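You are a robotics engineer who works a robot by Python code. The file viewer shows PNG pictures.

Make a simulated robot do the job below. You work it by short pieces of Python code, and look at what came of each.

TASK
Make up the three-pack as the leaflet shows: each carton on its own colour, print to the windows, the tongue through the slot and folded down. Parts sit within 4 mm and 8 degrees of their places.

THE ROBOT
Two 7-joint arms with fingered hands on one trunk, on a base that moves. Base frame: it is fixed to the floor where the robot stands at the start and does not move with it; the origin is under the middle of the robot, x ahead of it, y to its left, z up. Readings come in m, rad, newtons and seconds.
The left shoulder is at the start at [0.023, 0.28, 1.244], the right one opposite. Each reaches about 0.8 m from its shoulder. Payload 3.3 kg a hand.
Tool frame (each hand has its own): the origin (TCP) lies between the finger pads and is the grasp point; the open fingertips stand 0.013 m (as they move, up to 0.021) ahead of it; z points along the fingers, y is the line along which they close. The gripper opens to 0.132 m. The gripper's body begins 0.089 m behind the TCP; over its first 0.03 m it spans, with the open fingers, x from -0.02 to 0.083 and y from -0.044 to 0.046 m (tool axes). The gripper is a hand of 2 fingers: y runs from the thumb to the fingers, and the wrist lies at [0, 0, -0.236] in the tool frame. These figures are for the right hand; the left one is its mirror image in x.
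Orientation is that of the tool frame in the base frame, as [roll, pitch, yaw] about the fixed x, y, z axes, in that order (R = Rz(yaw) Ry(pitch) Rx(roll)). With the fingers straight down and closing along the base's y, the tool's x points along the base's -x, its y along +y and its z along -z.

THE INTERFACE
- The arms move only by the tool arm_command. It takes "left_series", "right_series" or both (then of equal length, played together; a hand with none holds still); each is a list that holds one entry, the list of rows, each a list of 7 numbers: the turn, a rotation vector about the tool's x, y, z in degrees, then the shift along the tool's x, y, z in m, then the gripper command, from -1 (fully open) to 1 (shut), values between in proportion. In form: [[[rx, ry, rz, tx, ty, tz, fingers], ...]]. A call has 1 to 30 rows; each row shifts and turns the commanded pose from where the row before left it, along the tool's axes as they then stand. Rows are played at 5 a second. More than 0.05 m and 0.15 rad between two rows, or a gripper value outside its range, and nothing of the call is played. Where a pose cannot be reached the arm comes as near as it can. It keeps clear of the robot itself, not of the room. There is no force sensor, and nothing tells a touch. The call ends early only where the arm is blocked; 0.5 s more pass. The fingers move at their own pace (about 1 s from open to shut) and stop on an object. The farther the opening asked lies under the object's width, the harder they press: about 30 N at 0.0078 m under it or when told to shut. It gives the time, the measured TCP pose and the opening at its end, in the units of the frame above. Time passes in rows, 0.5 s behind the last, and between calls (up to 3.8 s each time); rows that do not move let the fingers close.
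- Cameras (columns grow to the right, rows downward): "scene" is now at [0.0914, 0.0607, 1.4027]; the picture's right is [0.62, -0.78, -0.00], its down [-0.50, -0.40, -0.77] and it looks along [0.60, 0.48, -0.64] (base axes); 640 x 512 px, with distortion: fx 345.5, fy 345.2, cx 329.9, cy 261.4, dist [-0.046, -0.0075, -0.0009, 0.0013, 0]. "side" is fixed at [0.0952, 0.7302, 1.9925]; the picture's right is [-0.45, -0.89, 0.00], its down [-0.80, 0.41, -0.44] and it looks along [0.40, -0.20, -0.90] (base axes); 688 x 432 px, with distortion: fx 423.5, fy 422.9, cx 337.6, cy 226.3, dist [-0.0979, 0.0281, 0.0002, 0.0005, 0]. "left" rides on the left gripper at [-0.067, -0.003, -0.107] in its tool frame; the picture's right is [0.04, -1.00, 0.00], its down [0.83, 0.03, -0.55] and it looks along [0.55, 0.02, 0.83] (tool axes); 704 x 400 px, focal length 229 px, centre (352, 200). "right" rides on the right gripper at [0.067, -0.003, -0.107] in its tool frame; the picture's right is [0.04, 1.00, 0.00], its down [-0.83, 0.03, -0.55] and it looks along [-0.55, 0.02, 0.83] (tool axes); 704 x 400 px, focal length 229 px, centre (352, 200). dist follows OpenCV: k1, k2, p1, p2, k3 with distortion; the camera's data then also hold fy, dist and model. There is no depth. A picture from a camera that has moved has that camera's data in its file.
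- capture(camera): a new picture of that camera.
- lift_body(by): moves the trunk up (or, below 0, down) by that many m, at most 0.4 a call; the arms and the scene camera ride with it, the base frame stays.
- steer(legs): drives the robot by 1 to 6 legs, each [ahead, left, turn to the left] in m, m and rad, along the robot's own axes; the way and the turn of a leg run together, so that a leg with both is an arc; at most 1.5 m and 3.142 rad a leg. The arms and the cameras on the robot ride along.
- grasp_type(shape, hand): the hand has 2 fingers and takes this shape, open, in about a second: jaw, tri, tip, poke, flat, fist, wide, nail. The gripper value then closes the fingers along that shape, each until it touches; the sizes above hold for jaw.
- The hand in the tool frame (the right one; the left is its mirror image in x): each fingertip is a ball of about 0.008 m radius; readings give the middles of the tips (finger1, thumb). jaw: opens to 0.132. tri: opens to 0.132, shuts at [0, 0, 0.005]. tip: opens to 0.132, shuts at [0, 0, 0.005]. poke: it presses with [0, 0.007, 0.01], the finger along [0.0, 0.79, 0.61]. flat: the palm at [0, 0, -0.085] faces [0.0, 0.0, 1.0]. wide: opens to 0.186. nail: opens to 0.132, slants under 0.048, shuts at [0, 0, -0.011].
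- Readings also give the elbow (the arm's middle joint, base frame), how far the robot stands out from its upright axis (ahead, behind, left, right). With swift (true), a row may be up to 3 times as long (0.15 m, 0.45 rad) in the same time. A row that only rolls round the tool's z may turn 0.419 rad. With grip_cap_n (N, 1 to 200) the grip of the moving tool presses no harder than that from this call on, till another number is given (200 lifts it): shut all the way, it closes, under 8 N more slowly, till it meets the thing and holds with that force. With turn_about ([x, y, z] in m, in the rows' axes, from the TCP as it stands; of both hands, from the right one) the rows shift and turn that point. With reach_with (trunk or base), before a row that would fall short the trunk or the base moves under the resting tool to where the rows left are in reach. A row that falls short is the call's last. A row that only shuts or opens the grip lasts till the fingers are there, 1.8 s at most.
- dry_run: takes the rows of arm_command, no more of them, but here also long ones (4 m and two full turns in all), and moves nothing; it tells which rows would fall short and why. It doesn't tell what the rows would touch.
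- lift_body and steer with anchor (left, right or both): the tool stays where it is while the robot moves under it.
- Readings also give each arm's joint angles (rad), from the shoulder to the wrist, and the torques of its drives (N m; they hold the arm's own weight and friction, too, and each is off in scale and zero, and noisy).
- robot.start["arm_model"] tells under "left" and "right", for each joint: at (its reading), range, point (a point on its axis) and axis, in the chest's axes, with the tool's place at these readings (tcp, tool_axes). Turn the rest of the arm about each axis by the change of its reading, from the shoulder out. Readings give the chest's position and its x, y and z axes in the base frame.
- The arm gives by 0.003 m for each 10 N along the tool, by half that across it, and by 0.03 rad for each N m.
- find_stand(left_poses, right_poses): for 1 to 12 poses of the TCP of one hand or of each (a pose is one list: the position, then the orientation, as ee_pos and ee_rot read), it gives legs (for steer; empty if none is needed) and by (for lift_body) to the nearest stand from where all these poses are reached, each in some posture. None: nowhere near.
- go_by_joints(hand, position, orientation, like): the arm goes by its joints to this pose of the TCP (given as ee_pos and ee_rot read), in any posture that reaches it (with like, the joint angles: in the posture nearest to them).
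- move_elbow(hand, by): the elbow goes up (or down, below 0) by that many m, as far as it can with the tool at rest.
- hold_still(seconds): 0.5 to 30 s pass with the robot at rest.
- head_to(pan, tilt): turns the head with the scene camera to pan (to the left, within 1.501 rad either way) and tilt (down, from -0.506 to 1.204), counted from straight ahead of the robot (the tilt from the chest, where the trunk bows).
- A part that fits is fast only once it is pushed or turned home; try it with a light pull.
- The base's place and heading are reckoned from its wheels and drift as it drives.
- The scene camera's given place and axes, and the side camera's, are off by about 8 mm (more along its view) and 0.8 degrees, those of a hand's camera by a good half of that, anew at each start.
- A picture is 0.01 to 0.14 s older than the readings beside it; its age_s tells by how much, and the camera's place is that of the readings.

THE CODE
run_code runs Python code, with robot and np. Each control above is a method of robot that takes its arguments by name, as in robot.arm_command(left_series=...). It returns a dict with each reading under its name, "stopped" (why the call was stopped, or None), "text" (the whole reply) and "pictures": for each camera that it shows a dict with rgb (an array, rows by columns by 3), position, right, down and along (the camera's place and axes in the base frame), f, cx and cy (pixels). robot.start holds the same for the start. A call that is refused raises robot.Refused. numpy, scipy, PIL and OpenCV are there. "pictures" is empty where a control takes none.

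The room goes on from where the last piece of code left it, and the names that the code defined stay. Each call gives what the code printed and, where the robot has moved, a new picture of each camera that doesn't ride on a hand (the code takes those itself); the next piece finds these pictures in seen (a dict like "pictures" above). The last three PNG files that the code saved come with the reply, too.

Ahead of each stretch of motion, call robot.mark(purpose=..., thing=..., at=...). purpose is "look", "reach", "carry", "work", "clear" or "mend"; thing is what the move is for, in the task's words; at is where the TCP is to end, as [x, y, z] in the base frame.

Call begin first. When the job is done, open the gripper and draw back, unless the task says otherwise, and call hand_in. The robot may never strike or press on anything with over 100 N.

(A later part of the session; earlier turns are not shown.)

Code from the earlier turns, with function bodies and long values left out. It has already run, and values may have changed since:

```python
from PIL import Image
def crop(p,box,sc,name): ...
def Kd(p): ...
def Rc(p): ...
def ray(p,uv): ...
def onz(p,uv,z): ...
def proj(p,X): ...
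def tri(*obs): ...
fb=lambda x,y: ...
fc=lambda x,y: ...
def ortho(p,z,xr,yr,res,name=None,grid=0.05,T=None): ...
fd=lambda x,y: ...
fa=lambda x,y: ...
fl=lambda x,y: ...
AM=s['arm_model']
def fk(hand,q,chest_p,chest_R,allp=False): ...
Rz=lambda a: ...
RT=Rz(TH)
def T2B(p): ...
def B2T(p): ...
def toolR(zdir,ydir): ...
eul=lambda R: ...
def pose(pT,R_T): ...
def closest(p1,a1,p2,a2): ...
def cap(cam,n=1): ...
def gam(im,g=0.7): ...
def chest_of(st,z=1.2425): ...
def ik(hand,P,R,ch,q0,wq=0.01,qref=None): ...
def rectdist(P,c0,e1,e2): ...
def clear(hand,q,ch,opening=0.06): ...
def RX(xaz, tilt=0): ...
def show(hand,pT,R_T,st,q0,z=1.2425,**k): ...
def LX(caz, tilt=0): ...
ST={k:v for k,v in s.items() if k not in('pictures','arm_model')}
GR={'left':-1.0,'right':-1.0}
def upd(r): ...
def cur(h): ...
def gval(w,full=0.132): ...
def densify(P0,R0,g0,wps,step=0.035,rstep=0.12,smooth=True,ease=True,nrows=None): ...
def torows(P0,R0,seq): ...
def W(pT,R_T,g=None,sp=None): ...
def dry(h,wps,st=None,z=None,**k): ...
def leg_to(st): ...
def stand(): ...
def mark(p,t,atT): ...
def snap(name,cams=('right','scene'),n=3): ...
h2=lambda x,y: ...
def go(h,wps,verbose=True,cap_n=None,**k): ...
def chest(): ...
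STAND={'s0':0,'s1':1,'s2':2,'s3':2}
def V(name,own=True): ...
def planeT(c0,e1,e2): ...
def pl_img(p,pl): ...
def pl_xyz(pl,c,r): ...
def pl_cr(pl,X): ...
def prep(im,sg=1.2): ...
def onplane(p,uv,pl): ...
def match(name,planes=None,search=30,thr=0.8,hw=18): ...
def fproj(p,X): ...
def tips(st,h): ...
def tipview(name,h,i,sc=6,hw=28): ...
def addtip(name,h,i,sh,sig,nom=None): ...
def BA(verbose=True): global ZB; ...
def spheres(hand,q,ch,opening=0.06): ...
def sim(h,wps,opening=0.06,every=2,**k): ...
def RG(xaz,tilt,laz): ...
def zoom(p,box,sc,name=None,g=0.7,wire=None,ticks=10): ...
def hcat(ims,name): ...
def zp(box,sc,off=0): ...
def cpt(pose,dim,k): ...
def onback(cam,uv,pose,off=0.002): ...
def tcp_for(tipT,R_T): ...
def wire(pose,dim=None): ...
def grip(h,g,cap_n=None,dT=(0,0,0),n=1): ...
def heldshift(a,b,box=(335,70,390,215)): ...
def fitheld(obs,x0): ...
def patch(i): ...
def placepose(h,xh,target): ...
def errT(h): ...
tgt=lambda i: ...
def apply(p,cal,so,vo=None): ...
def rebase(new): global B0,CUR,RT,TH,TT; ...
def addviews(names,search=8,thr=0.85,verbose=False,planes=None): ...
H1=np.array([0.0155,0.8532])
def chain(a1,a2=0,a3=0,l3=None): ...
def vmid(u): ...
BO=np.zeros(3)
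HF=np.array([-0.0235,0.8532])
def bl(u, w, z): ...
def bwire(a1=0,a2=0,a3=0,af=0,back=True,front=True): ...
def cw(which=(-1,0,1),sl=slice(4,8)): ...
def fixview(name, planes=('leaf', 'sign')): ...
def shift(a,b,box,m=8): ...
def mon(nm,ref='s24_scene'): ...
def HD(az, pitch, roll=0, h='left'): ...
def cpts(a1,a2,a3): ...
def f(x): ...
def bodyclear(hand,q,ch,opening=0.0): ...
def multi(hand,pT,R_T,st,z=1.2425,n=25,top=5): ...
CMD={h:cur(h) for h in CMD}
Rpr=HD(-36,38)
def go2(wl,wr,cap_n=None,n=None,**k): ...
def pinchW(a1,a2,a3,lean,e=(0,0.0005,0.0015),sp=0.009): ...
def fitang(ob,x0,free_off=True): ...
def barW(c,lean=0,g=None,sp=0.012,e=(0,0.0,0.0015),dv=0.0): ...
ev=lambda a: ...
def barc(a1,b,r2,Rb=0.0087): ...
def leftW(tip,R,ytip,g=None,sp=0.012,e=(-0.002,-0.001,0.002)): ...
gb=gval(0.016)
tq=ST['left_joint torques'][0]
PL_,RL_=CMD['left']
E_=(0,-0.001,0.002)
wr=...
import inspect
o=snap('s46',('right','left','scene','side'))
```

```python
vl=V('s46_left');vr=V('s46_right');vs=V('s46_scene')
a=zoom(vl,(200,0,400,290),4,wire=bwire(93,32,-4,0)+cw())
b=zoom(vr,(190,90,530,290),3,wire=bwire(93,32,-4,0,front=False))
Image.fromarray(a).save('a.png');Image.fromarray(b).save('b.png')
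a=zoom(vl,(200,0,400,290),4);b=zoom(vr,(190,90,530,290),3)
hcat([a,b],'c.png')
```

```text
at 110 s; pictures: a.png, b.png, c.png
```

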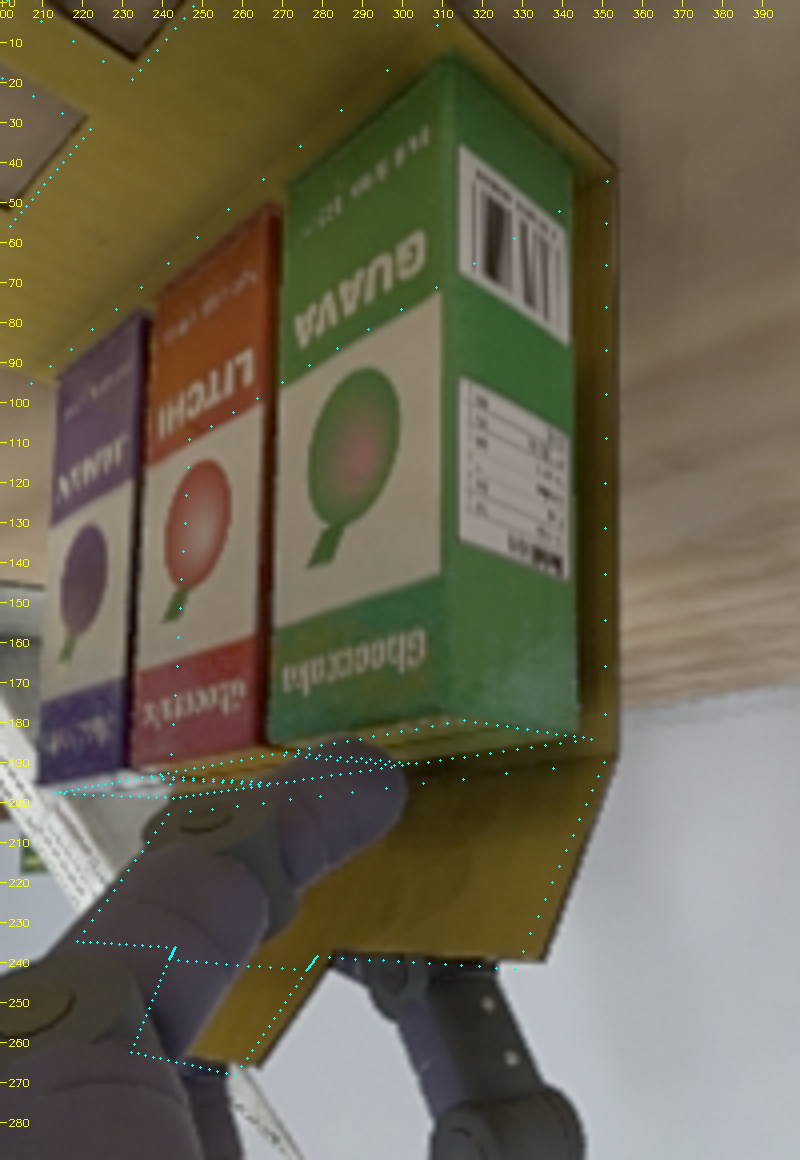

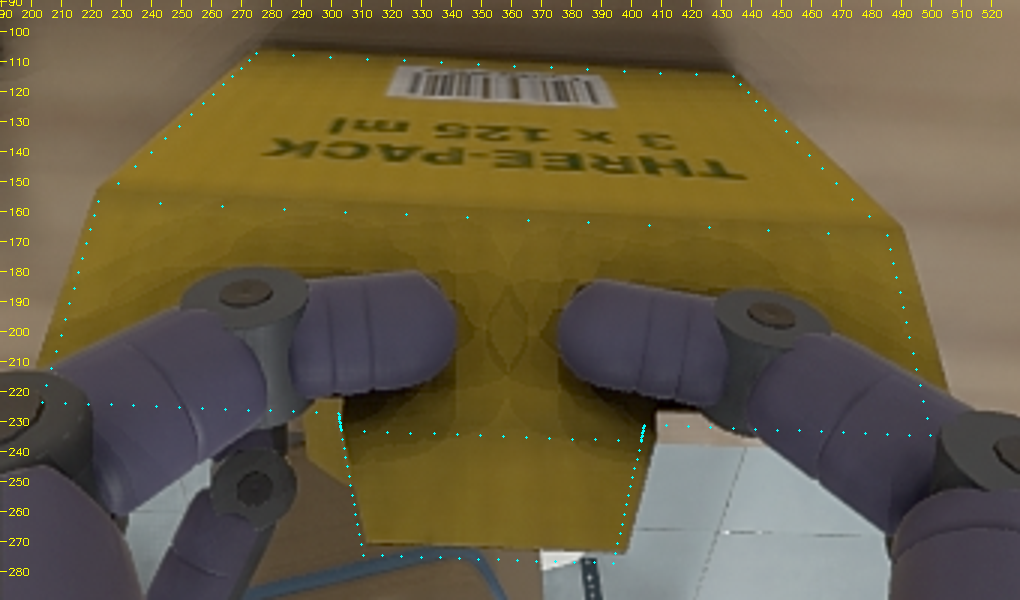

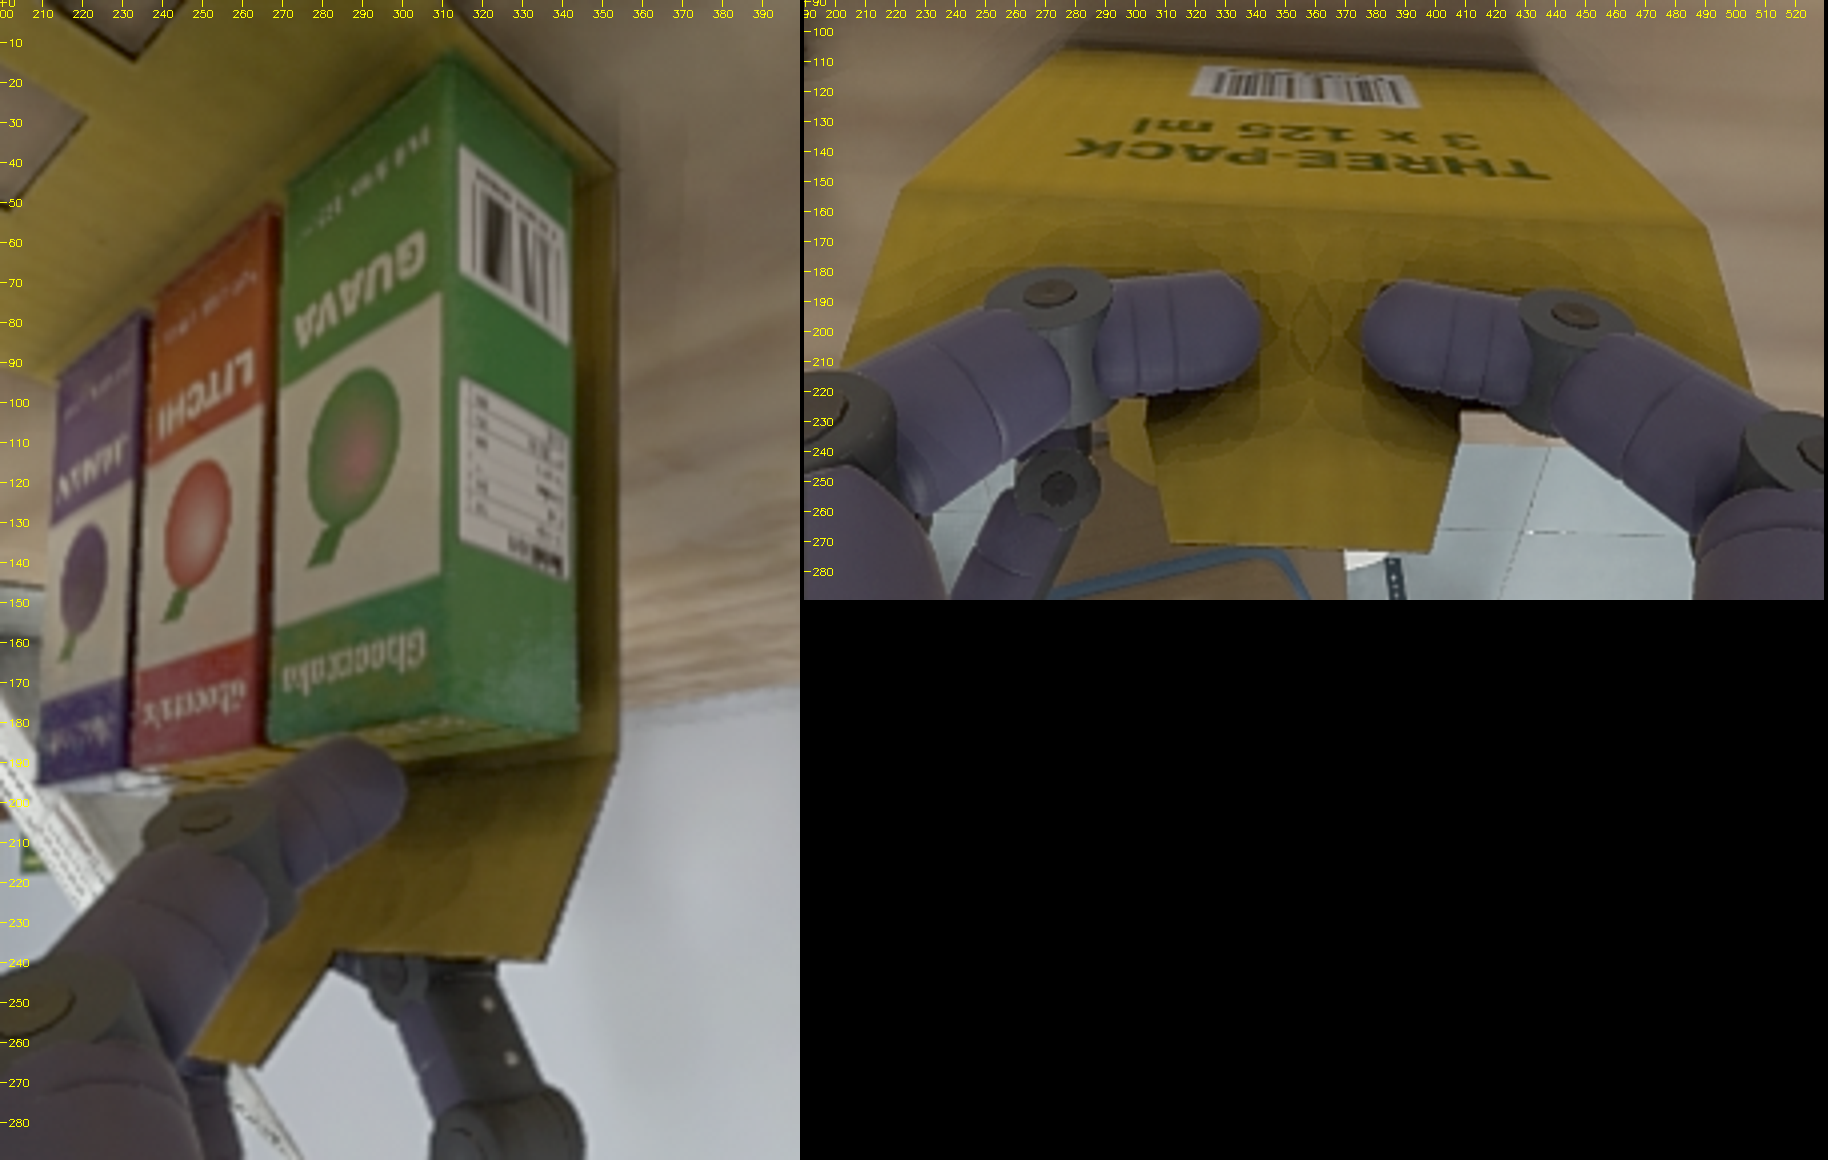

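```python
zl=zp((200,0,400,290),4);zr=zp((190,90,530,290),3)
ob=[(vl,'hL',zl(619,753)),(vl,'lL',zl(546,962)),(vl,'bL',zl(334,951)),(vl,'tL',zl(260,1067)),
(vr,'hL',zr(97,189)),(vr,'hR',zr(903,228)),(vr,'tL',zr(366,542)),(vr,'tR',zr(626,553)),(vr,'bR',zr(657,411))]
x=fitang(ob,[93,32,-4])
print(chain(*x[:3],0.0193),H1,BO)
print(tips(ST,'right'),tips(ST,'left'))
```

```text
angles [91.5 31.  -1. ] off [ 0.1 -1.  -0.5] res [-1.8  2.7 -3.2  2.4  0.2  2.  -0.9  1.9  0.5 -2.2 -1.8 -1.4 -0.3 -0.6 -1.  -0.9 -0.8 -0.6  0.1 -1.  -1.4]
(array([0.0128, 0.9567]), array([-0.0092,  0.9912]), array([-0.0193,  1.0077])) [0.0155 0.8532] [-0.004  -0.0003  0.    ]
[[0.3924 0.6654 0.9853]
 [0.3871 0.6971 0.9847]] [[0.3564 0.7267 0.9617]
 [0.3908 0.7941 0.9612]]
at 110 s; pictures: none, as the robot has not moved
```

```python
c1=barc(91.3,45,0.0272,0.0078);c2=barc(90.3,60,0.0255,0.0075);print(c1,c2)
w=[barW(c1,e=(0,0,0.0025),sp=0.004),barW(c2,e=(0,0,0.0035),sp=0.004)]
mark('work','lid',B2T(w[-1][0]))
go('right',w)
print(B2T(tips(ST,'right')),B2T(tips(ST,'left')),errT('left'),ST['right_gripper_width'],ST['right_fingertips'])
o=snap('s47',('right','left','scene'));STAND['s47']=4
mon('s47_scene','s33_scene')
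vl=V('s47_left');vr=V('s47_right');vs=V('s47_scene')
a=zoom(vl,(200,0,400,290),4,wire=bwire(90.3,60,-1,0)+cw())
b=zoom(vr,(190,90,530,290),3,wire=bwire(90.3,60,-1,0,front=False))
hcat([a,b],'a.png')
```

```text
[-0.0051  0.9811] [-0.0075  0.9758]
right n=5 t=111.4 T [-0.0072 -0.0111  0.9622] err [ 0.3 -0.5  1.4] rot [ 0.15  0.   -0.11] w 0.0166 q [1.963, 0.435, -1.97, 2.079, -1.199, 0.183, -1.145] elbow [ 0.02  -0.206  1.334] chest [0.0047, 0.6675, 1.2435]
[[-0.0074 -0.0271  0.9746]
 [-0.0073  0.0062  0.9732]] [[-0.0254  0.0409  0.9606]
 [ 0.0193  0.102   0.9601]] [-0.0027 -0.0001  0.0047] 0.0166 [[-0.0005, 0.016, -0.0124], [0.0001, -0.0173, -0.011]]
s47_scene {'rail': (-0.34, -0.04, 0.82), 'win': (-0.2, -0.03, 0.99), 'slot': (-0.55, -0.1, 0.99), 'Rtop': (-0.15, 1.05, 0.47), 'Ptop': (-0.8, -4.74, 0.34), 'low': (-0.01, 0.27, 0.98)}
at 111 s; pictures: scene, side, a.png
```

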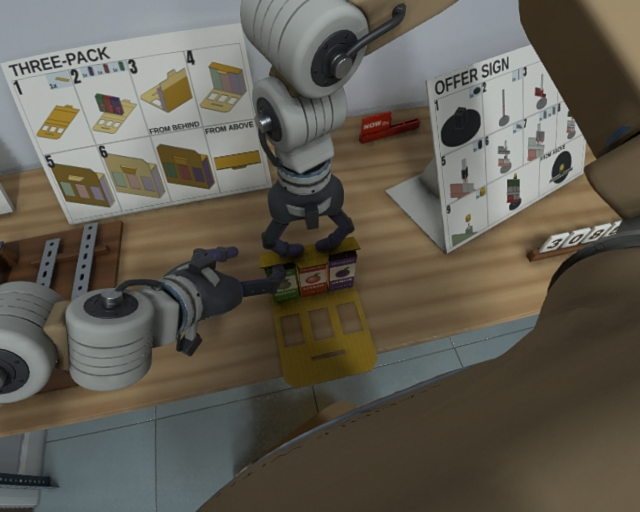

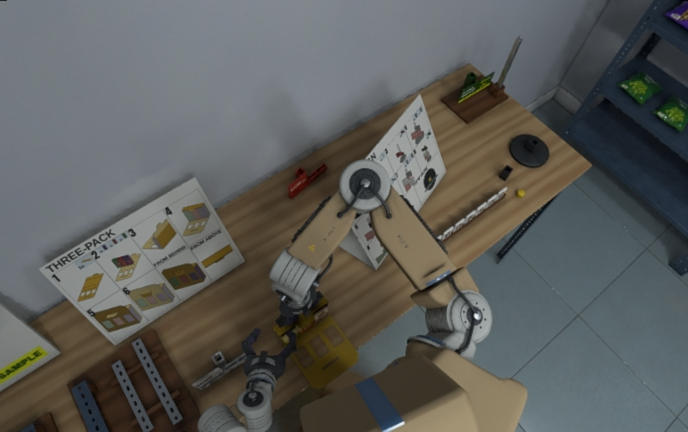

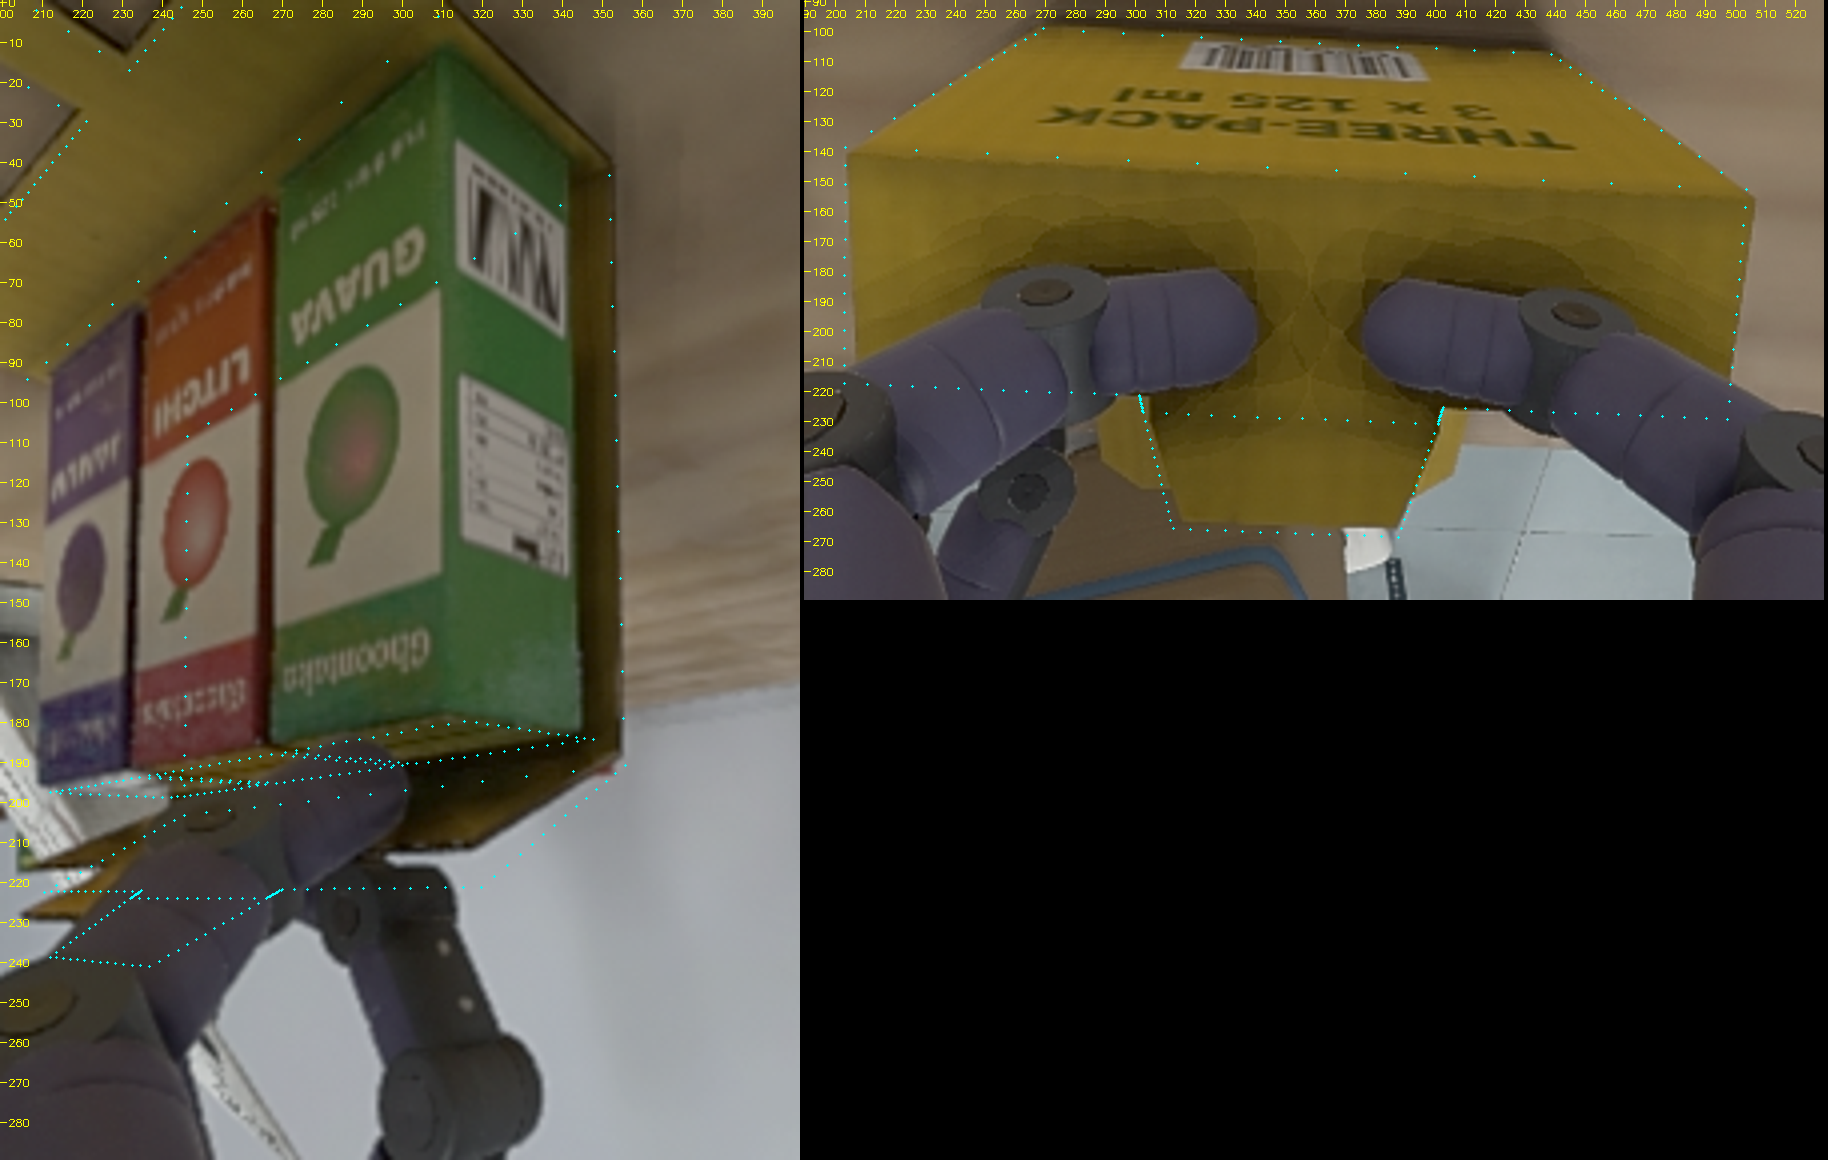

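```python
zr=zp((190,90,530,290),3,804)
ob=[(vl,'hL',zl(624,750)),(vl,'lL',zl(472,849)),(vl,'tR',zl(20,916)),(vl,'lR',zl(28,868)),
(vr,'hL',zr(846,153)),(vr,'hR',zr(1755,199)),(vr,'tL',zr(1181,521)),(vr,'tR',zr(1398,529))]
x=fitang(ob,[90,68,-1])
print(chain(*x[:3],0.0193))
# where does the left camera see its own fingertips / right fingertips?
for h in ('left','right'):
    print(h,proj(vl,tips(ST,h)).round(1),proj(vr,tips(ST,h)).round(1))
print(ST['right_joint torques'],ST['left_joint torques'])
```

```text
angles [90.8 67.3 -5. ] off [-0.  -0.6 -0.3] res [-1.5  3.7 -2.7  0.8  0.8  1.9 -0.4  0.8  1.4 -0.9 -2.8 -0.9 -0.  -1.7 -1.6 -1.6 -0.  -0.6 -0.7]
(array([0.014 , 0.9567]), array([-0.0241,  0.972 ]), array([-0.0413,  0.9807]))
left [[289.8 196.6]
 [416.2 192. ]] [[260.7 206.1]
 [105.4 115.2]]
right [[256.7 220.1]
 [280.8 217.9]] [[391.1 199. ]
 [320.1 193.5]]
[9.99, 0.54, 3.59, 0.49, -0.04, 0.27, -0.04] [7.92, 0.52, 1.26, -0.61, -0.68, -0.37, -0.34]
at 111 s; pictures: none, as the robot has not moved
```

```python
print(np.array(AM['left']['range']).T, np.array(AM['right']['range']).T)
ch=chest();q0=np.array(ST['left_joint angles'])
def tabclear(S):
    du=np.maximum(-0.145-S[:,0],0);dz=np.maximum(S[:,2]-0.8527,0);x=np.hypot(du,dz)-S[:,3];return round(float(x.min()),3),int(x.argmin())
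for az in(-45,-60,-72):
  for pit in(12,20,28):
    for ro in(-30,-45,30):
        R=HD(az,pit,ro)
        if R[2,1]>0: continue
        w=leftW((-0.159,0.038,0.842),R,0.038)
        q,ep,er=ik('left',w[0],w[1],ch,q0);S=spheres('left',q,ch,0.06)
        link=S[30,:3]-S[29,:3];link/=np.linalg.norm(link)
        print(az,pit,ro,q.round(2),'%.3f %.3f'%(ep,er),'body',bodyclear('left',q,ch,0.06),'tab',tabclear(S),'link',link.round(2),'thumb',S[24,:3].round(3),'elb',S[5,:3].round(2))
```

```text
[[-1.1519 -0.4014 -2.5656  0.0349 -1.4661 -2.0071 -3.002 ]
 [ 2.9671  2.5656  2.5656  2.5133  1.4661  2.0071  3.002 ]] [[-1.1519 -0.4014 -2.5656  0.0349 -1.4661 -2.0071 -3.002 ]
 [ 2.9671  2.5656  2.5656  2.5133  1.4661  2.0071  3.002 ]]
-45 12 30 [ 0.38  0.49 -1.63  1.82  0.34 -0.09 -1.68] 0.000 0.000 body (0.027, 10) tab (0.004, 29) link [-0.88  0.48  0.04] thumb [-0.105  0.08   0.877] elb [-0.43  0.44  0.99]
-45 20 30 [ 0.46  0.49 -1.65  1.93  0.27 -0.34 -1.63] 0.000 0.000 body (0.012, 11) tab (0.004, 29) link [-0.87  0.47  0.17] thumb [-0.101  0.076  0.876] elb [-0.41  0.45  1.  ]
-45 28 30 [ 0.58  0.45 -1.7   2.    0.19 -0.58 -1.51] 0.000 0.001 body (0.01, 11) tab (0.004, 29) link [-0.85  0.44  0.3 ] thumb [-0.098  0.073  0.874] elb [-0.38  0.45  1.01]
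-60 12 30 [ 0.58  0.49 -1.63  1.71  0.05  0.1  -1.53] 0.000 0.000 body (0.062, 10) tab (-0.006, 22) link [-0.73  0.69  0.04] thumb [-0.096  0.065  0.877] elb [-0.39  0.46  1.01]
-60 20 30 [ 0.64  0.48 -1.63  1.82 -0.05 -0.12 -1.46] 0.000 0.000 body (0.062, 10) tab (-0.006, 22) link [-0.72  0.68  0.17] thumb [-0.093  0.061  0.876] elb [-0.37  0.47  1.02]
-60 28 30 [ 0.73  0.45 -1.64  1.89 -0.17 -0.31 -1.34] 0.000 0.000 body (0.067, 14) tab (-0.002, 22) link [-0.7   0.65  0.3 ] thumb [-0.091  0.056  0.874] elb [-0.35  0.46  1.04]
-72 12 30 [ 0.72  0.42 -1.65  1.57 -0.13  0.31 -1.47] 0.000 0.000 body (0.076, 3) tab (-0.02, 22) link [-0.57  0.82  0.04] thumb [-0.092  0.052  0.877] elb [-0.35  0.46  1.03]
-72 20 30 [ 0.78  0.42 -1.63  1.67 -0.24  0.11 -1.42] 0.000 0.000 body (0.077, 3) tab (-0.02, 22) link [-0.56  0.81  0.17] thumb [-0.09   0.047  0.876] elb [-0.34  0.46  1.04]
-72 28 30 [ 0.85  0.39 -1.62  1.75 -0.36 -0.07 -1.32] 0.000 0.000 body (0.075, 3) tab (-0.012, 23) link [-0.55  0.78  0.3 ] thumb [-0.089  0.042  0.874] elb [-0.32  0.46  1.06]
at 111 s; pictures: none, as the robot has not moved
```

```python
def yt(op): return op/2+0.008
HFu=HF[0]+BO[0];VC=-0.0095
def ftip(af,r,v,Rb=0.0087):
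    p=np.array([HFu,HF[1]])+r*ev(180-af)+Rb*ev(270-af);return np.array([p[0],v,p[1]])
def packclear(S,af):
    # distances of spheres to pack box, and to front panel
    lo=np.array([-0.024,-0.084,0.85]);hi=np.array([0.0125,0.0645,0.958])
    a=np.linalg.norm(np.maximum(np.maximum(lo-S[:,:3],S[:,:3]-hi),0),axis=1)-S[:,3]
    X=S[:,[0,2]]-[HFu,HF[1]];r=X@ev(180-af);n=X@ev(270-af);w=np.abs(S[:,1]-(VC-0.001))
    b=np.sqrt(np.maximum(np.maximum(-r,r-0.1435),0)**2+np.maximum(w-0.0733,0)**2+n**2)-S[:,3]-0.0007
    return a,b
Sr=spheres('right',np.array(ST['right_joint angles']),ch,0.016)
path=[(0,0.131,0.038,-54,22,25,0.06),(15,0.129,0.039,-55,22,24,0.06),(35,0.123,0.040,-57,24,16,0.068),(55,0.112,0.042,-61,28,5,0.08),(66,0.105,0.043,-68,32,0,0.09),(75,0.099,0.044,-82,35,0,0.095),(82,0.096,0.044,-89.3,35,0,0.07),(90,0.095,0.044,-89.3,35,0,0.04)]
q=q0
for af,r,v,az,pit,ro,op in path:
    w=leftW(ftip(af,r,v),HD(az,pit,ro),yt(op),e=(0,0,0));q,ep,er=ik('left',w[0],w[1],ch,q);S=spheres('left',q,ch,op)
    a,b=packclear(S,af);b[29]=1
    dd=np.linalg.norm(S[:,None,:3]-Sr[None,:,:3],axis=2)-S[:,None,3]-Sr[None,:,3]
    print(af,q.round(2),'%.3f'%ep,'body',bodyclear('left',q,ch,op),'tab',tabclear(np.delete(S,29,0)),'pack',a.min().round(3),a.argmin(),'front',b.min().round(3),b.argmin(),'right',dd.min().round(3),np.unravel_index(dd.argmin(),dd.shape),'thumb',S[24,:3].round(3),'cam',S[22,:3].round(3))
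```

```text
0 [ 0.58  0.5  -1.62  1.9   0.02 -0.28 -1.41] 0.000 body (0.04, 11) tab (0.014, 24) pack 0.064 24 front -0.002 30 right 0.122 (np.int64(24), np.int64(24)) thumb [-0.096  0.069  0.874] cam [-0.18   0.183  0.85 ]
15 [ 0.65  0.51 -1.59  2.   -0.05 -0.34 -1.31] 0.000 body (0.048, 13) tab (0.022, 22) pack 0.059 24 front 0.0 30 right 0.102 (np.int64(24), np.int64(24)) thumb [-0.091  0.069  0.907] cam [-0.175  0.185  0.883]
35 [ 0.8   0.49 -1.52  2.03 -0.24 -0.38 -0.97] 0.000 body (0.081, 14) tab (0.046, 23) pack 0.03 24 front 0.003 30 right 0.072 (np.int64(24), np.int64(25)) thumb [-0.06   0.076  0.938] cam [-0.152  0.187  0.919]
55 [ 0.97  0.4  -1.44  1.89 -0.48 -0.26 -0.61] 0.000 body (0.081, 3) tab (0.068, 23) pack 0.012 24 front 0.004 30 right 0.058 (np.int64(24), np.int64(25)) thumb [-0.013  0.085  0.947] cam [-0.115  0.191  0.942]
66 [ 1.1   0.3  -1.42  1.68 -0.64 -0.06 -0.51] 0.000 body (0.071, 3) tab (0.08, 23) pack 0.012 24 front 0.003 30 right 0.063 (np.int64(24), np.int64(25)) thumb [0.02  0.083 0.946] cam [-0.077  0.195  0.953]
75 [ 1.28  0.1  -1.52  1.27 -0.76  0.33 -0.67] 0.000 body (0.052, 3) tab (0.086, 24) pack 0.028 24 front -0.0 30 right 0.051 (np.int64(29), np.int64(25)) thumb [0.048 0.059 0.947] cam [-0.021  0.191  0.961]
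82 [ 1.35 -0.01 -1.61  1.07 -0.78  0.54 -0.76] 0.000 body (0.041, 3) tab (0.086, 24) pack 0.016 24 front 0.004 30 right 0.042 (np.int64(29), np.int64(25)) thumb [0.037 0.045 0.947] cam [-0.003  0.184  0.962]
90 [ 1.35 -0.01 -1.6   1.08 -0.78  0.53 -0.76] 0.000 body (0.041, 3) tab (0.087, 24) pack -0.001 24 front 0.011 30 right 0.034 (np.int64(29), np.int64(25)) thumb [0.02  0.045 0.948] cam [-0.005  0.184  0.963]
at 111 s; pictures: none, as the robot has not moved
```

```python
Rh=HD(-54,22,25)
wl=[leftW((-0.0325,0.0435,0.9665),Rpr,0.038,sp=0.009),
    leftW((-0.065,0.056,0.968),HD(-39,36,4),0.038,sp=0.03),
    leftW((-0.150,0.072,0.905),HD(-49,27,18),0.038,sp=0.035),
    leftW((-0.180,0.064,0.860),Rh,0.038,sp=0.025),
    leftW((-0.179,0.059,0.842),Rh,0.038,sp=0.015)]
sl=densify(*CMD['left'],GR['left'],wl);n=len(sl);print(n)
q=np.array(ST['left_joint angles'])
for p,r,g in sl:
    q,ep,er=ik('left',p,r,ch,q);S=spheres('left',q,ch,0.06);a,b=packclear(S,0)
    print(S[29,:3].round(3),q.round(2),bodyclear('left',q,ch,0.06),tabclear(S),a.min().round(3),b.min().round(3),S[22,:3].round(3))
print(robot.dry_run(left_series=[torows(*CMD['left'],sl)])['text'].split('\n')[0])
```

```text
11
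[-0.024  0.042  0.959] [ 1.03  0.17 -1.34  1.89 -0.79 -0.82 -0.01] (0.052, 3) (0.099, 24) -0.007 0.098 [-0.111  0.158  0.982]
[-0.031  0.045  0.965] [ 1.04  0.18 -1.33  1.93 -0.83 -0.83  0.03] (0.054, 3) (0.104, 29) 0.001 0.103 [-0.118  0.161  0.987]
[-0.059  0.056  0.966] [ 1.02  0.28 -1.34  2.06 -0.78 -0.82 -0.06] (0.066, 3) (0.105, 29) 0.028 0.104 [-0.137  0.179  0.986]
[-0.085  0.062  0.959] [ 0.94  0.38 -1.37  2.15 -0.63 -0.81 -0.29] (0.076, 3) (0.099, 29) 0.044 0.097 [-0.155  0.19   0.976]
[-0.111  0.067  0.942] [ 0.82  0.47 -1.4   2.19 -0.43 -0.76 -0.62] (0.063, 14) (0.081, 29) 0.051 0.08 [-0.17   0.2    0.956]
[-0.133  0.071  0.92 ] [ 0.71  0.55 -1.43  2.19 -0.26 -0.66 -0.91] (0.053, 14) (0.059, 29) 0.062 0.059 [-0.182  0.209  0.931]
[-0.151  0.073  0.9  ] [ 0.63  0.6  -1.46  2.16 -0.16 -0.53 -1.13] (0.046, 14) (0.039, 29) 0.072 0.039 [-0.19   0.215  0.909]
[-0.168  0.07   0.879] [ 0.56  0.63 -1.5   2.11 -0.08 -0.41 -1.3 ] (0.035, 13) (0.027, 29) 0.083 0.019 [-0.199  0.214  0.887]
[-0.178  0.065  0.86 ] [ 0.52  0.62 -1.53  2.03 -0.04 -0.29 -1.43] (0.032, 13) (0.026, 29) 0.088 0.001 [-0.201  0.21   0.866]
[-0.178  0.062  0.846] [ 0.5   0.6  -1.54  1.98 -0.02 -0.25 -1.46] (0.034, 13) (0.015, 24) 0.087 0.001 [-0.2    0.207  0.852]
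[-0.177  0.06   0.84 ] [ 0.5   0.59 -1.54  1.95 -0.02 -0.23 -1.47] (0.036, 11) (0.009, 24) 0.086 0.006 [-0.199  0.205  0.846]
every row is in reach
at 111 s; pictures: scene, side
```

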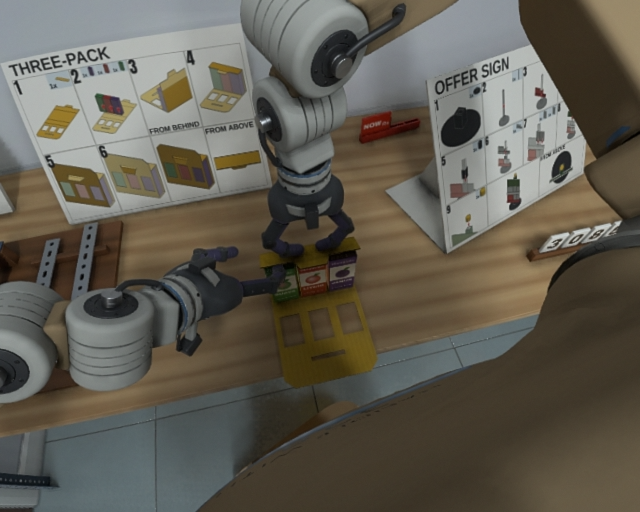

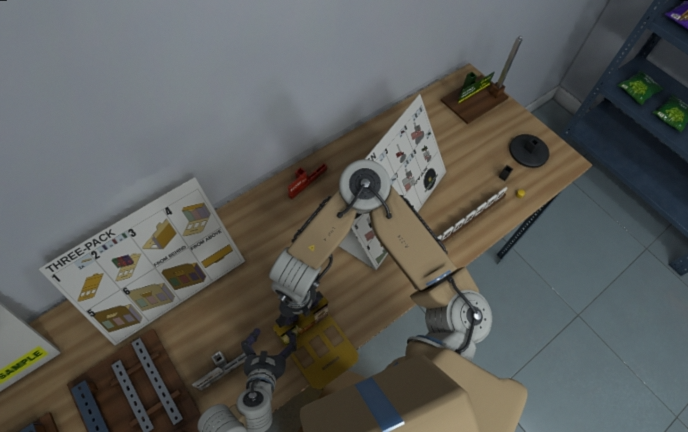

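```python
wl=[leftW((-0.0272,0.041,0.9612),Rpr,0.038,sp=0.008),
    leftW((-0.038,0.045,0.9635),Rpr,0.038,sp=0.012),
    leftW((-0.067,0.056,0.964),HD(-39,36,4),0.038,sp=0.03),
    leftW((-0.150,0.073,0.905),HD(-49,27,18),0.038,sp=0.035),
    leftW((-0.181,0.066,0.860),Rh,0.038,sp=0.025),
    leftW((-0.180,0.060,0.843),Rh,0.038,sp=0.015)]
sl=densify(*CMD['left'],GR['left'],wl);n=len(sl)
def go2s(sl,sr,cap_n=None):
    n=max(len(sl),len(sr));sl=list(sl)+[sl[-1]]*(n-len(sl));sr=list(sr)+[sr[-1]]*(n-len(sr))
    kw={'grip_cap_n':cap_n} if cap_n else {}
    r=upd(robot.arm_command(left_series=[torows(*CMD['left'],sl)],right_series=[torows(*CMD['right'],sr)],**kw))
    for h,q in(('left',sl),('right',sr)):
        CMD[h]=(q[-1][0],q[-1][1]);GR[h]=q[-1][2]
        if r['stopped']: CMD[h]=cur(h)
        P,R=cur(h);print(h,'n=%d t=%.1f'%(len(q),r['time']),B2T(P),'err',((P-q[-1][0])@RT*1000).round(1),'w',ST[h+'_gripper_width'],'tips',B2T(tips(ST,h)).round(4).tolist(),'q',ST[h+'_joint angles'],'tq',ST[h+'_joint torques'])
    if r['stopped']: print('STOPPED',r['text'])
    return r
hold=lambda h,k:[(CMD[h][0],CMD[h][1],GR[h])]*k
wr=[barW((-0.0079,0.9670),e=(0,0,0.002))]
sr=hold('right',3)+densify(*CMD['right'],GR['right'],wr,nrows=5)
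print(n,[B2T(s[0]).round(4) for s in sr[2:]])
mark('reach','window panel',B2T(wl[-1][0]))
go2s(sl,sr)
o=snap('s48',('right','left','scene'));STAND['s48']=4
mon('s48_scene','s33_scene')
vl=V('s48_left');vr=V('s48_right');vs=V('s48_scene')
a=zoom(vl,(0,0,704,400),2,wire=bwire(90,88,-3,0)+cw(),ticks=50)
b=zoom(vr,(170,70,550,290),3,wire=bwire(90,88,-3,0,front=False))
Image.fromarray(a).save('a.png');Image.fromarray(b).save('b.png')
c=zoom(vs,(220,220,400,420),5,'c.png',wire=bwire(90,88,-3,0))
```

```text
11 [array([-0.0075, -0.0106,  0.9608]), array([-0.0075, -0.0106,  0.9599]), array([-0.0076, -0.0106,  0.9581]), array([-0.0077, -0.0106,  0.9563]), array([-0.0078, -0.0106,  0.9544]), array([-0.0079, -0.0106,  0.9535])]
left n=11 t=114.7 [-0.1491  0.0802  0.8569] err [ 0.3  0.1 -0.9] w 0.0599 tips [[-0.1773, 0.061, 0.8398], [-0.1149, 0.0915, 0.87]] q [0.501, 0.59, -1.553, 1.962, -0.005, -0.241, -1.475] tq [6.64, 0.72, 2.82, 3.69, 0.72, 0.44, -0.01]
right n=11 t=114.7 [-0.0083 -0.0122  0.9566] err [-0.4 -1.7  3.1] w 0.0162 tips [[-0.0085, -0.0283, 0.969], [-0.0086, 0.0031, 0.968]] q [1.944, 0.433, -1.977, 2.077, -1.192, 0.162, -1.147] tq [10.96, 0.07, 3.86, -0.19, -0.2, 0.03, -0.04]
s48_scene {'rail': (-0.33, -0.09, 0.83), 'win': (-0.13, -0.12, 0.99), 'slot': (-0.44, -0.23, 0.99), 'Rtop': (1.03, 6.08, 0.35), 'Ptop': (-0.46, 0.5, 0.31), 'low': (-0.03, 0.29, 0.83)}
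at 115 s; pictures: scene, side, a.png, b.png, c.png
```

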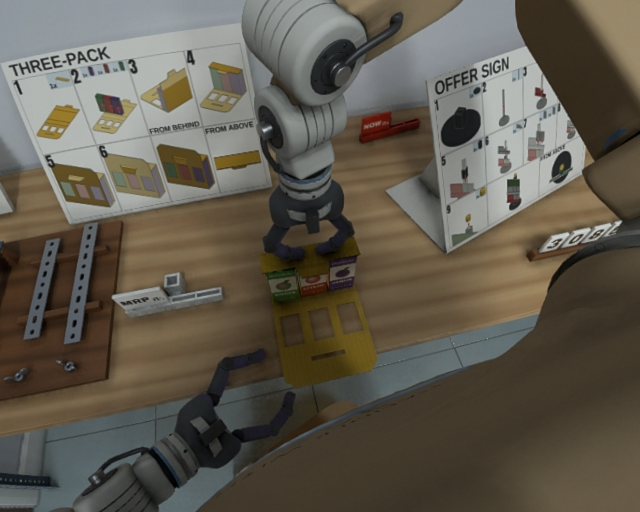

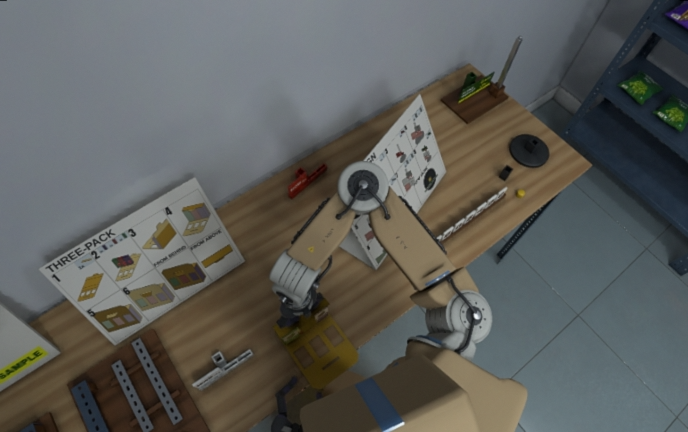

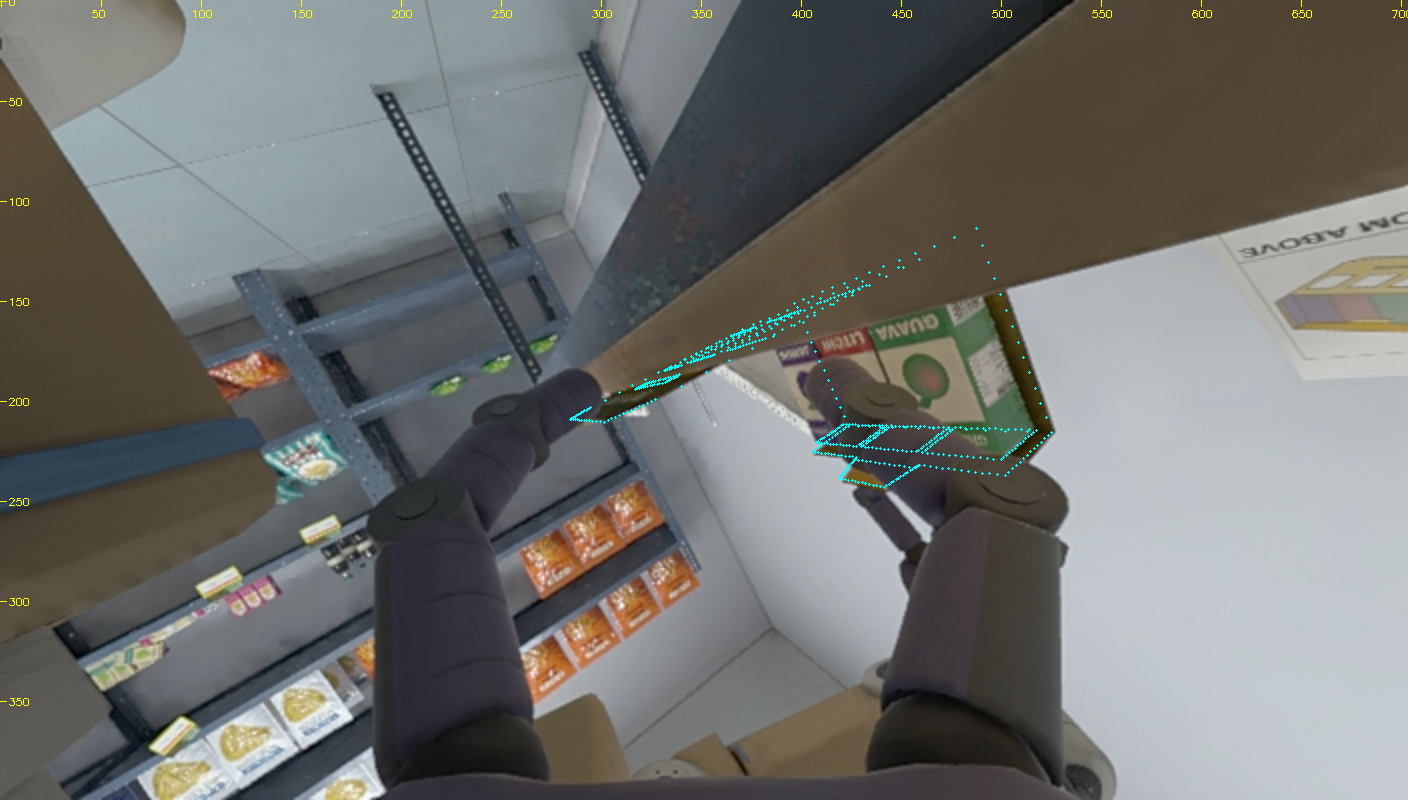

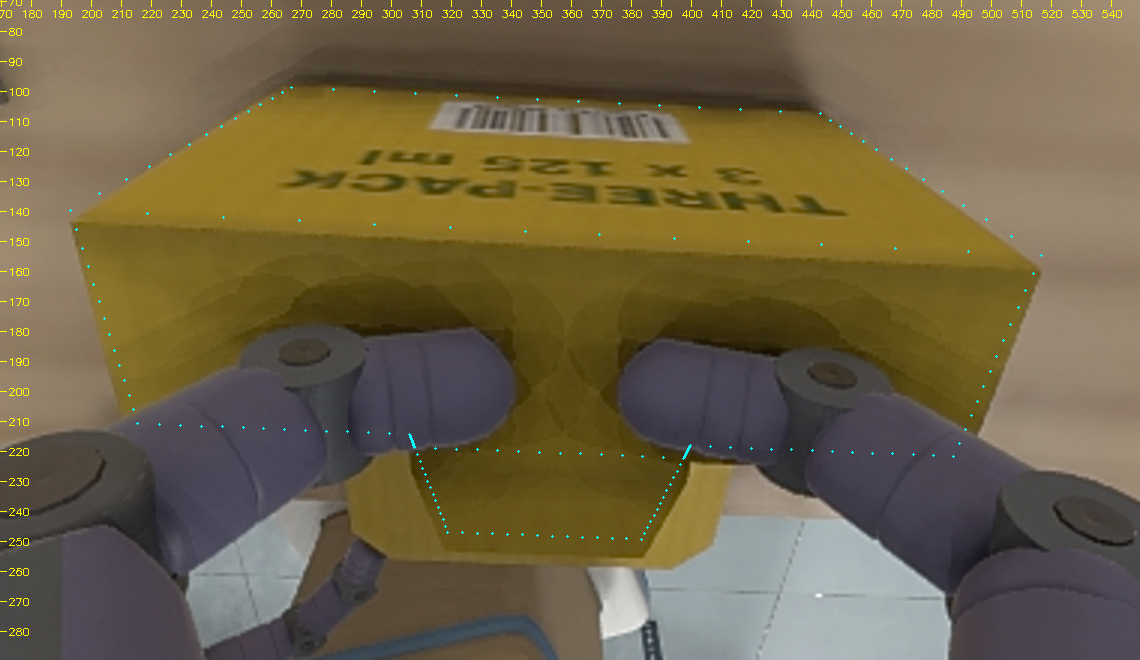

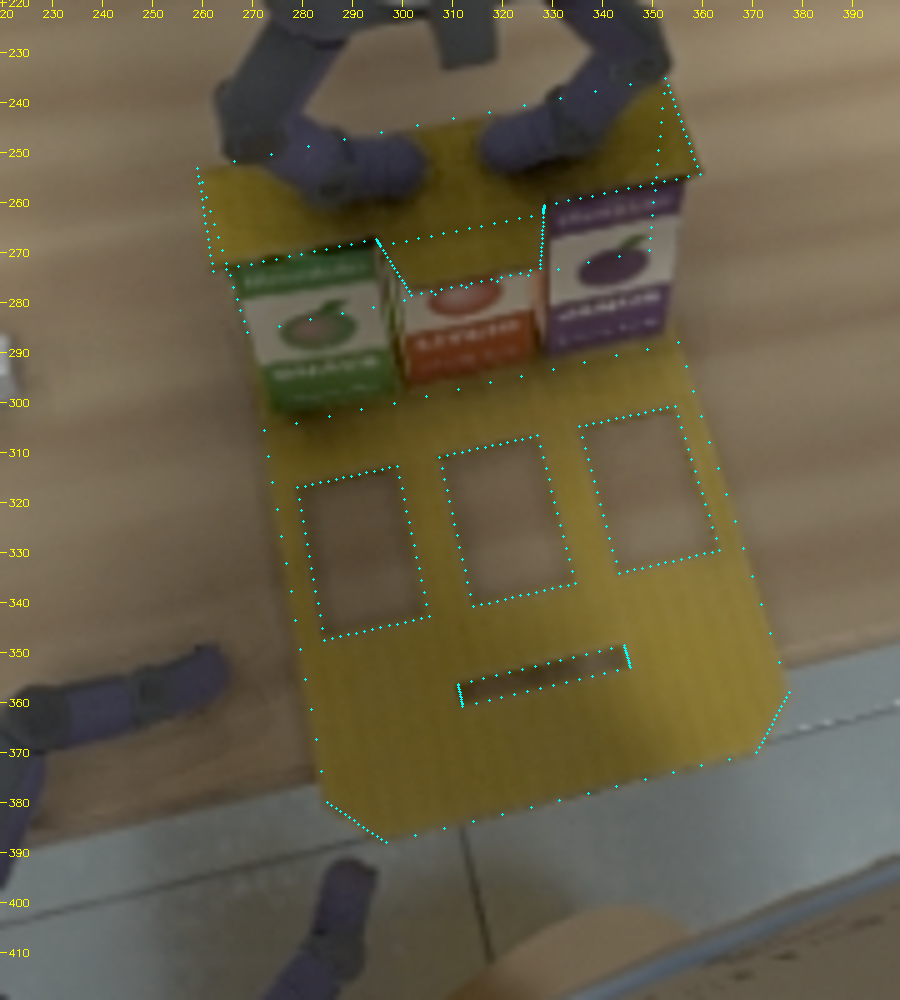

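```python
a=zoom(vl,(390,130,540,260),7,wire=bwire(90,88,-3,0,front=False));b=zoom(vl,(390,130,540,260),7)
hcat([a,b],'a.png')
zoom(vs,(250,230,370,305),10,'b.png')
zr=zp((170,70,550,290),3);zs=zp((220,220,400,420),5)
ob=[(vr,'hL',zr(70,222)),(vr,'hR',zr(1042,270)),(vr,'tL',zr(446,550)),(vr,'tR',zr(645,557))]
x=fitang(ob,[90,88,-3]);print(chain(*x[:3],0.0193))
```

```text
angles [ 91.   89.3 -24.8] off [-0.1 -0.3 -0.1] res [ 2.  -0.4 -1.8 -1.2 -0.2 -0.1 -0.2  0.1 -0.1 -0.3 -0.3]
(array([0.0137, 0.9567]), array([-0.0273,  0.9565]), array([-0.0448,  0.9645]))
at 115 s; pictures: b.png
```

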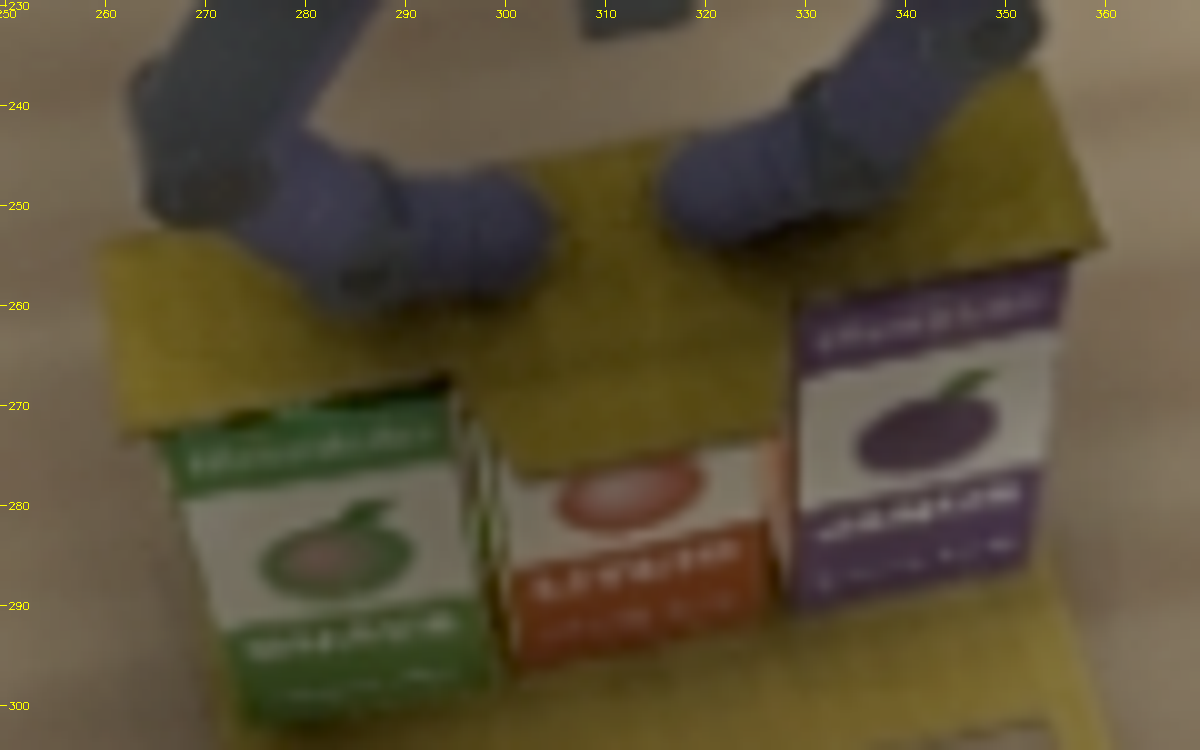

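```python
a=zoom(vl,(400,190,540,260),8,wire=bwire(90,88,-3,0,front=False));b=zoom(vl,(400,190,540,260),8,g=0.55)
Image.fromarray(np.vstack([a,b])).save('c.png')
zs=zp((250,230,370,305),10)
ob=[(vr,'hL',zr(70,222)),(vr,'hR',zr(1042,270)),(vr,'tL',zr(446,550)),(vr,'tR',zr(645,557)),
 (vs,'hL',zs(96,238)),(vs,'lL',zs(124,440)),(vs,'lR',zs(1107,243)),(vs,'hR',zs(1035,66)),(vs,'tL',zs(522,482)),(vs,'tR',zs(786,432)),(vs,'bL',zs(452,376)),(vs,'bR',zs(792,304))]
x=fitang(ob,[90,88,-3]);print(chain(*x[:3],0.0193))
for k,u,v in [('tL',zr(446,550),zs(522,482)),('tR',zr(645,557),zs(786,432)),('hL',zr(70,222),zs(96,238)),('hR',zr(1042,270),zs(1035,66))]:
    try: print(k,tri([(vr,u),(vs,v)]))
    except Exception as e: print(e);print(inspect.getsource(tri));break
```

```text
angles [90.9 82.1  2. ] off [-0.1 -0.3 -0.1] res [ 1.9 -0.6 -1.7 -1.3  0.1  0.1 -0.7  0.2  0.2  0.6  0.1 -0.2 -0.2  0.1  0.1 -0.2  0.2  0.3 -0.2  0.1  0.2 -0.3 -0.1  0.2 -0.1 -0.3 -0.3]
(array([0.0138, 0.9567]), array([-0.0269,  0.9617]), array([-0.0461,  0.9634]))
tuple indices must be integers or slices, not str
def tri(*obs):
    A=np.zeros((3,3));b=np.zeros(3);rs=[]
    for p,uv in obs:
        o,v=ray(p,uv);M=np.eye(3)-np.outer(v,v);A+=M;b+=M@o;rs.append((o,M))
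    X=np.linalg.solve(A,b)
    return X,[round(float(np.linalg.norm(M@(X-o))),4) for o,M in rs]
at 115 s; pictures: c.png
```

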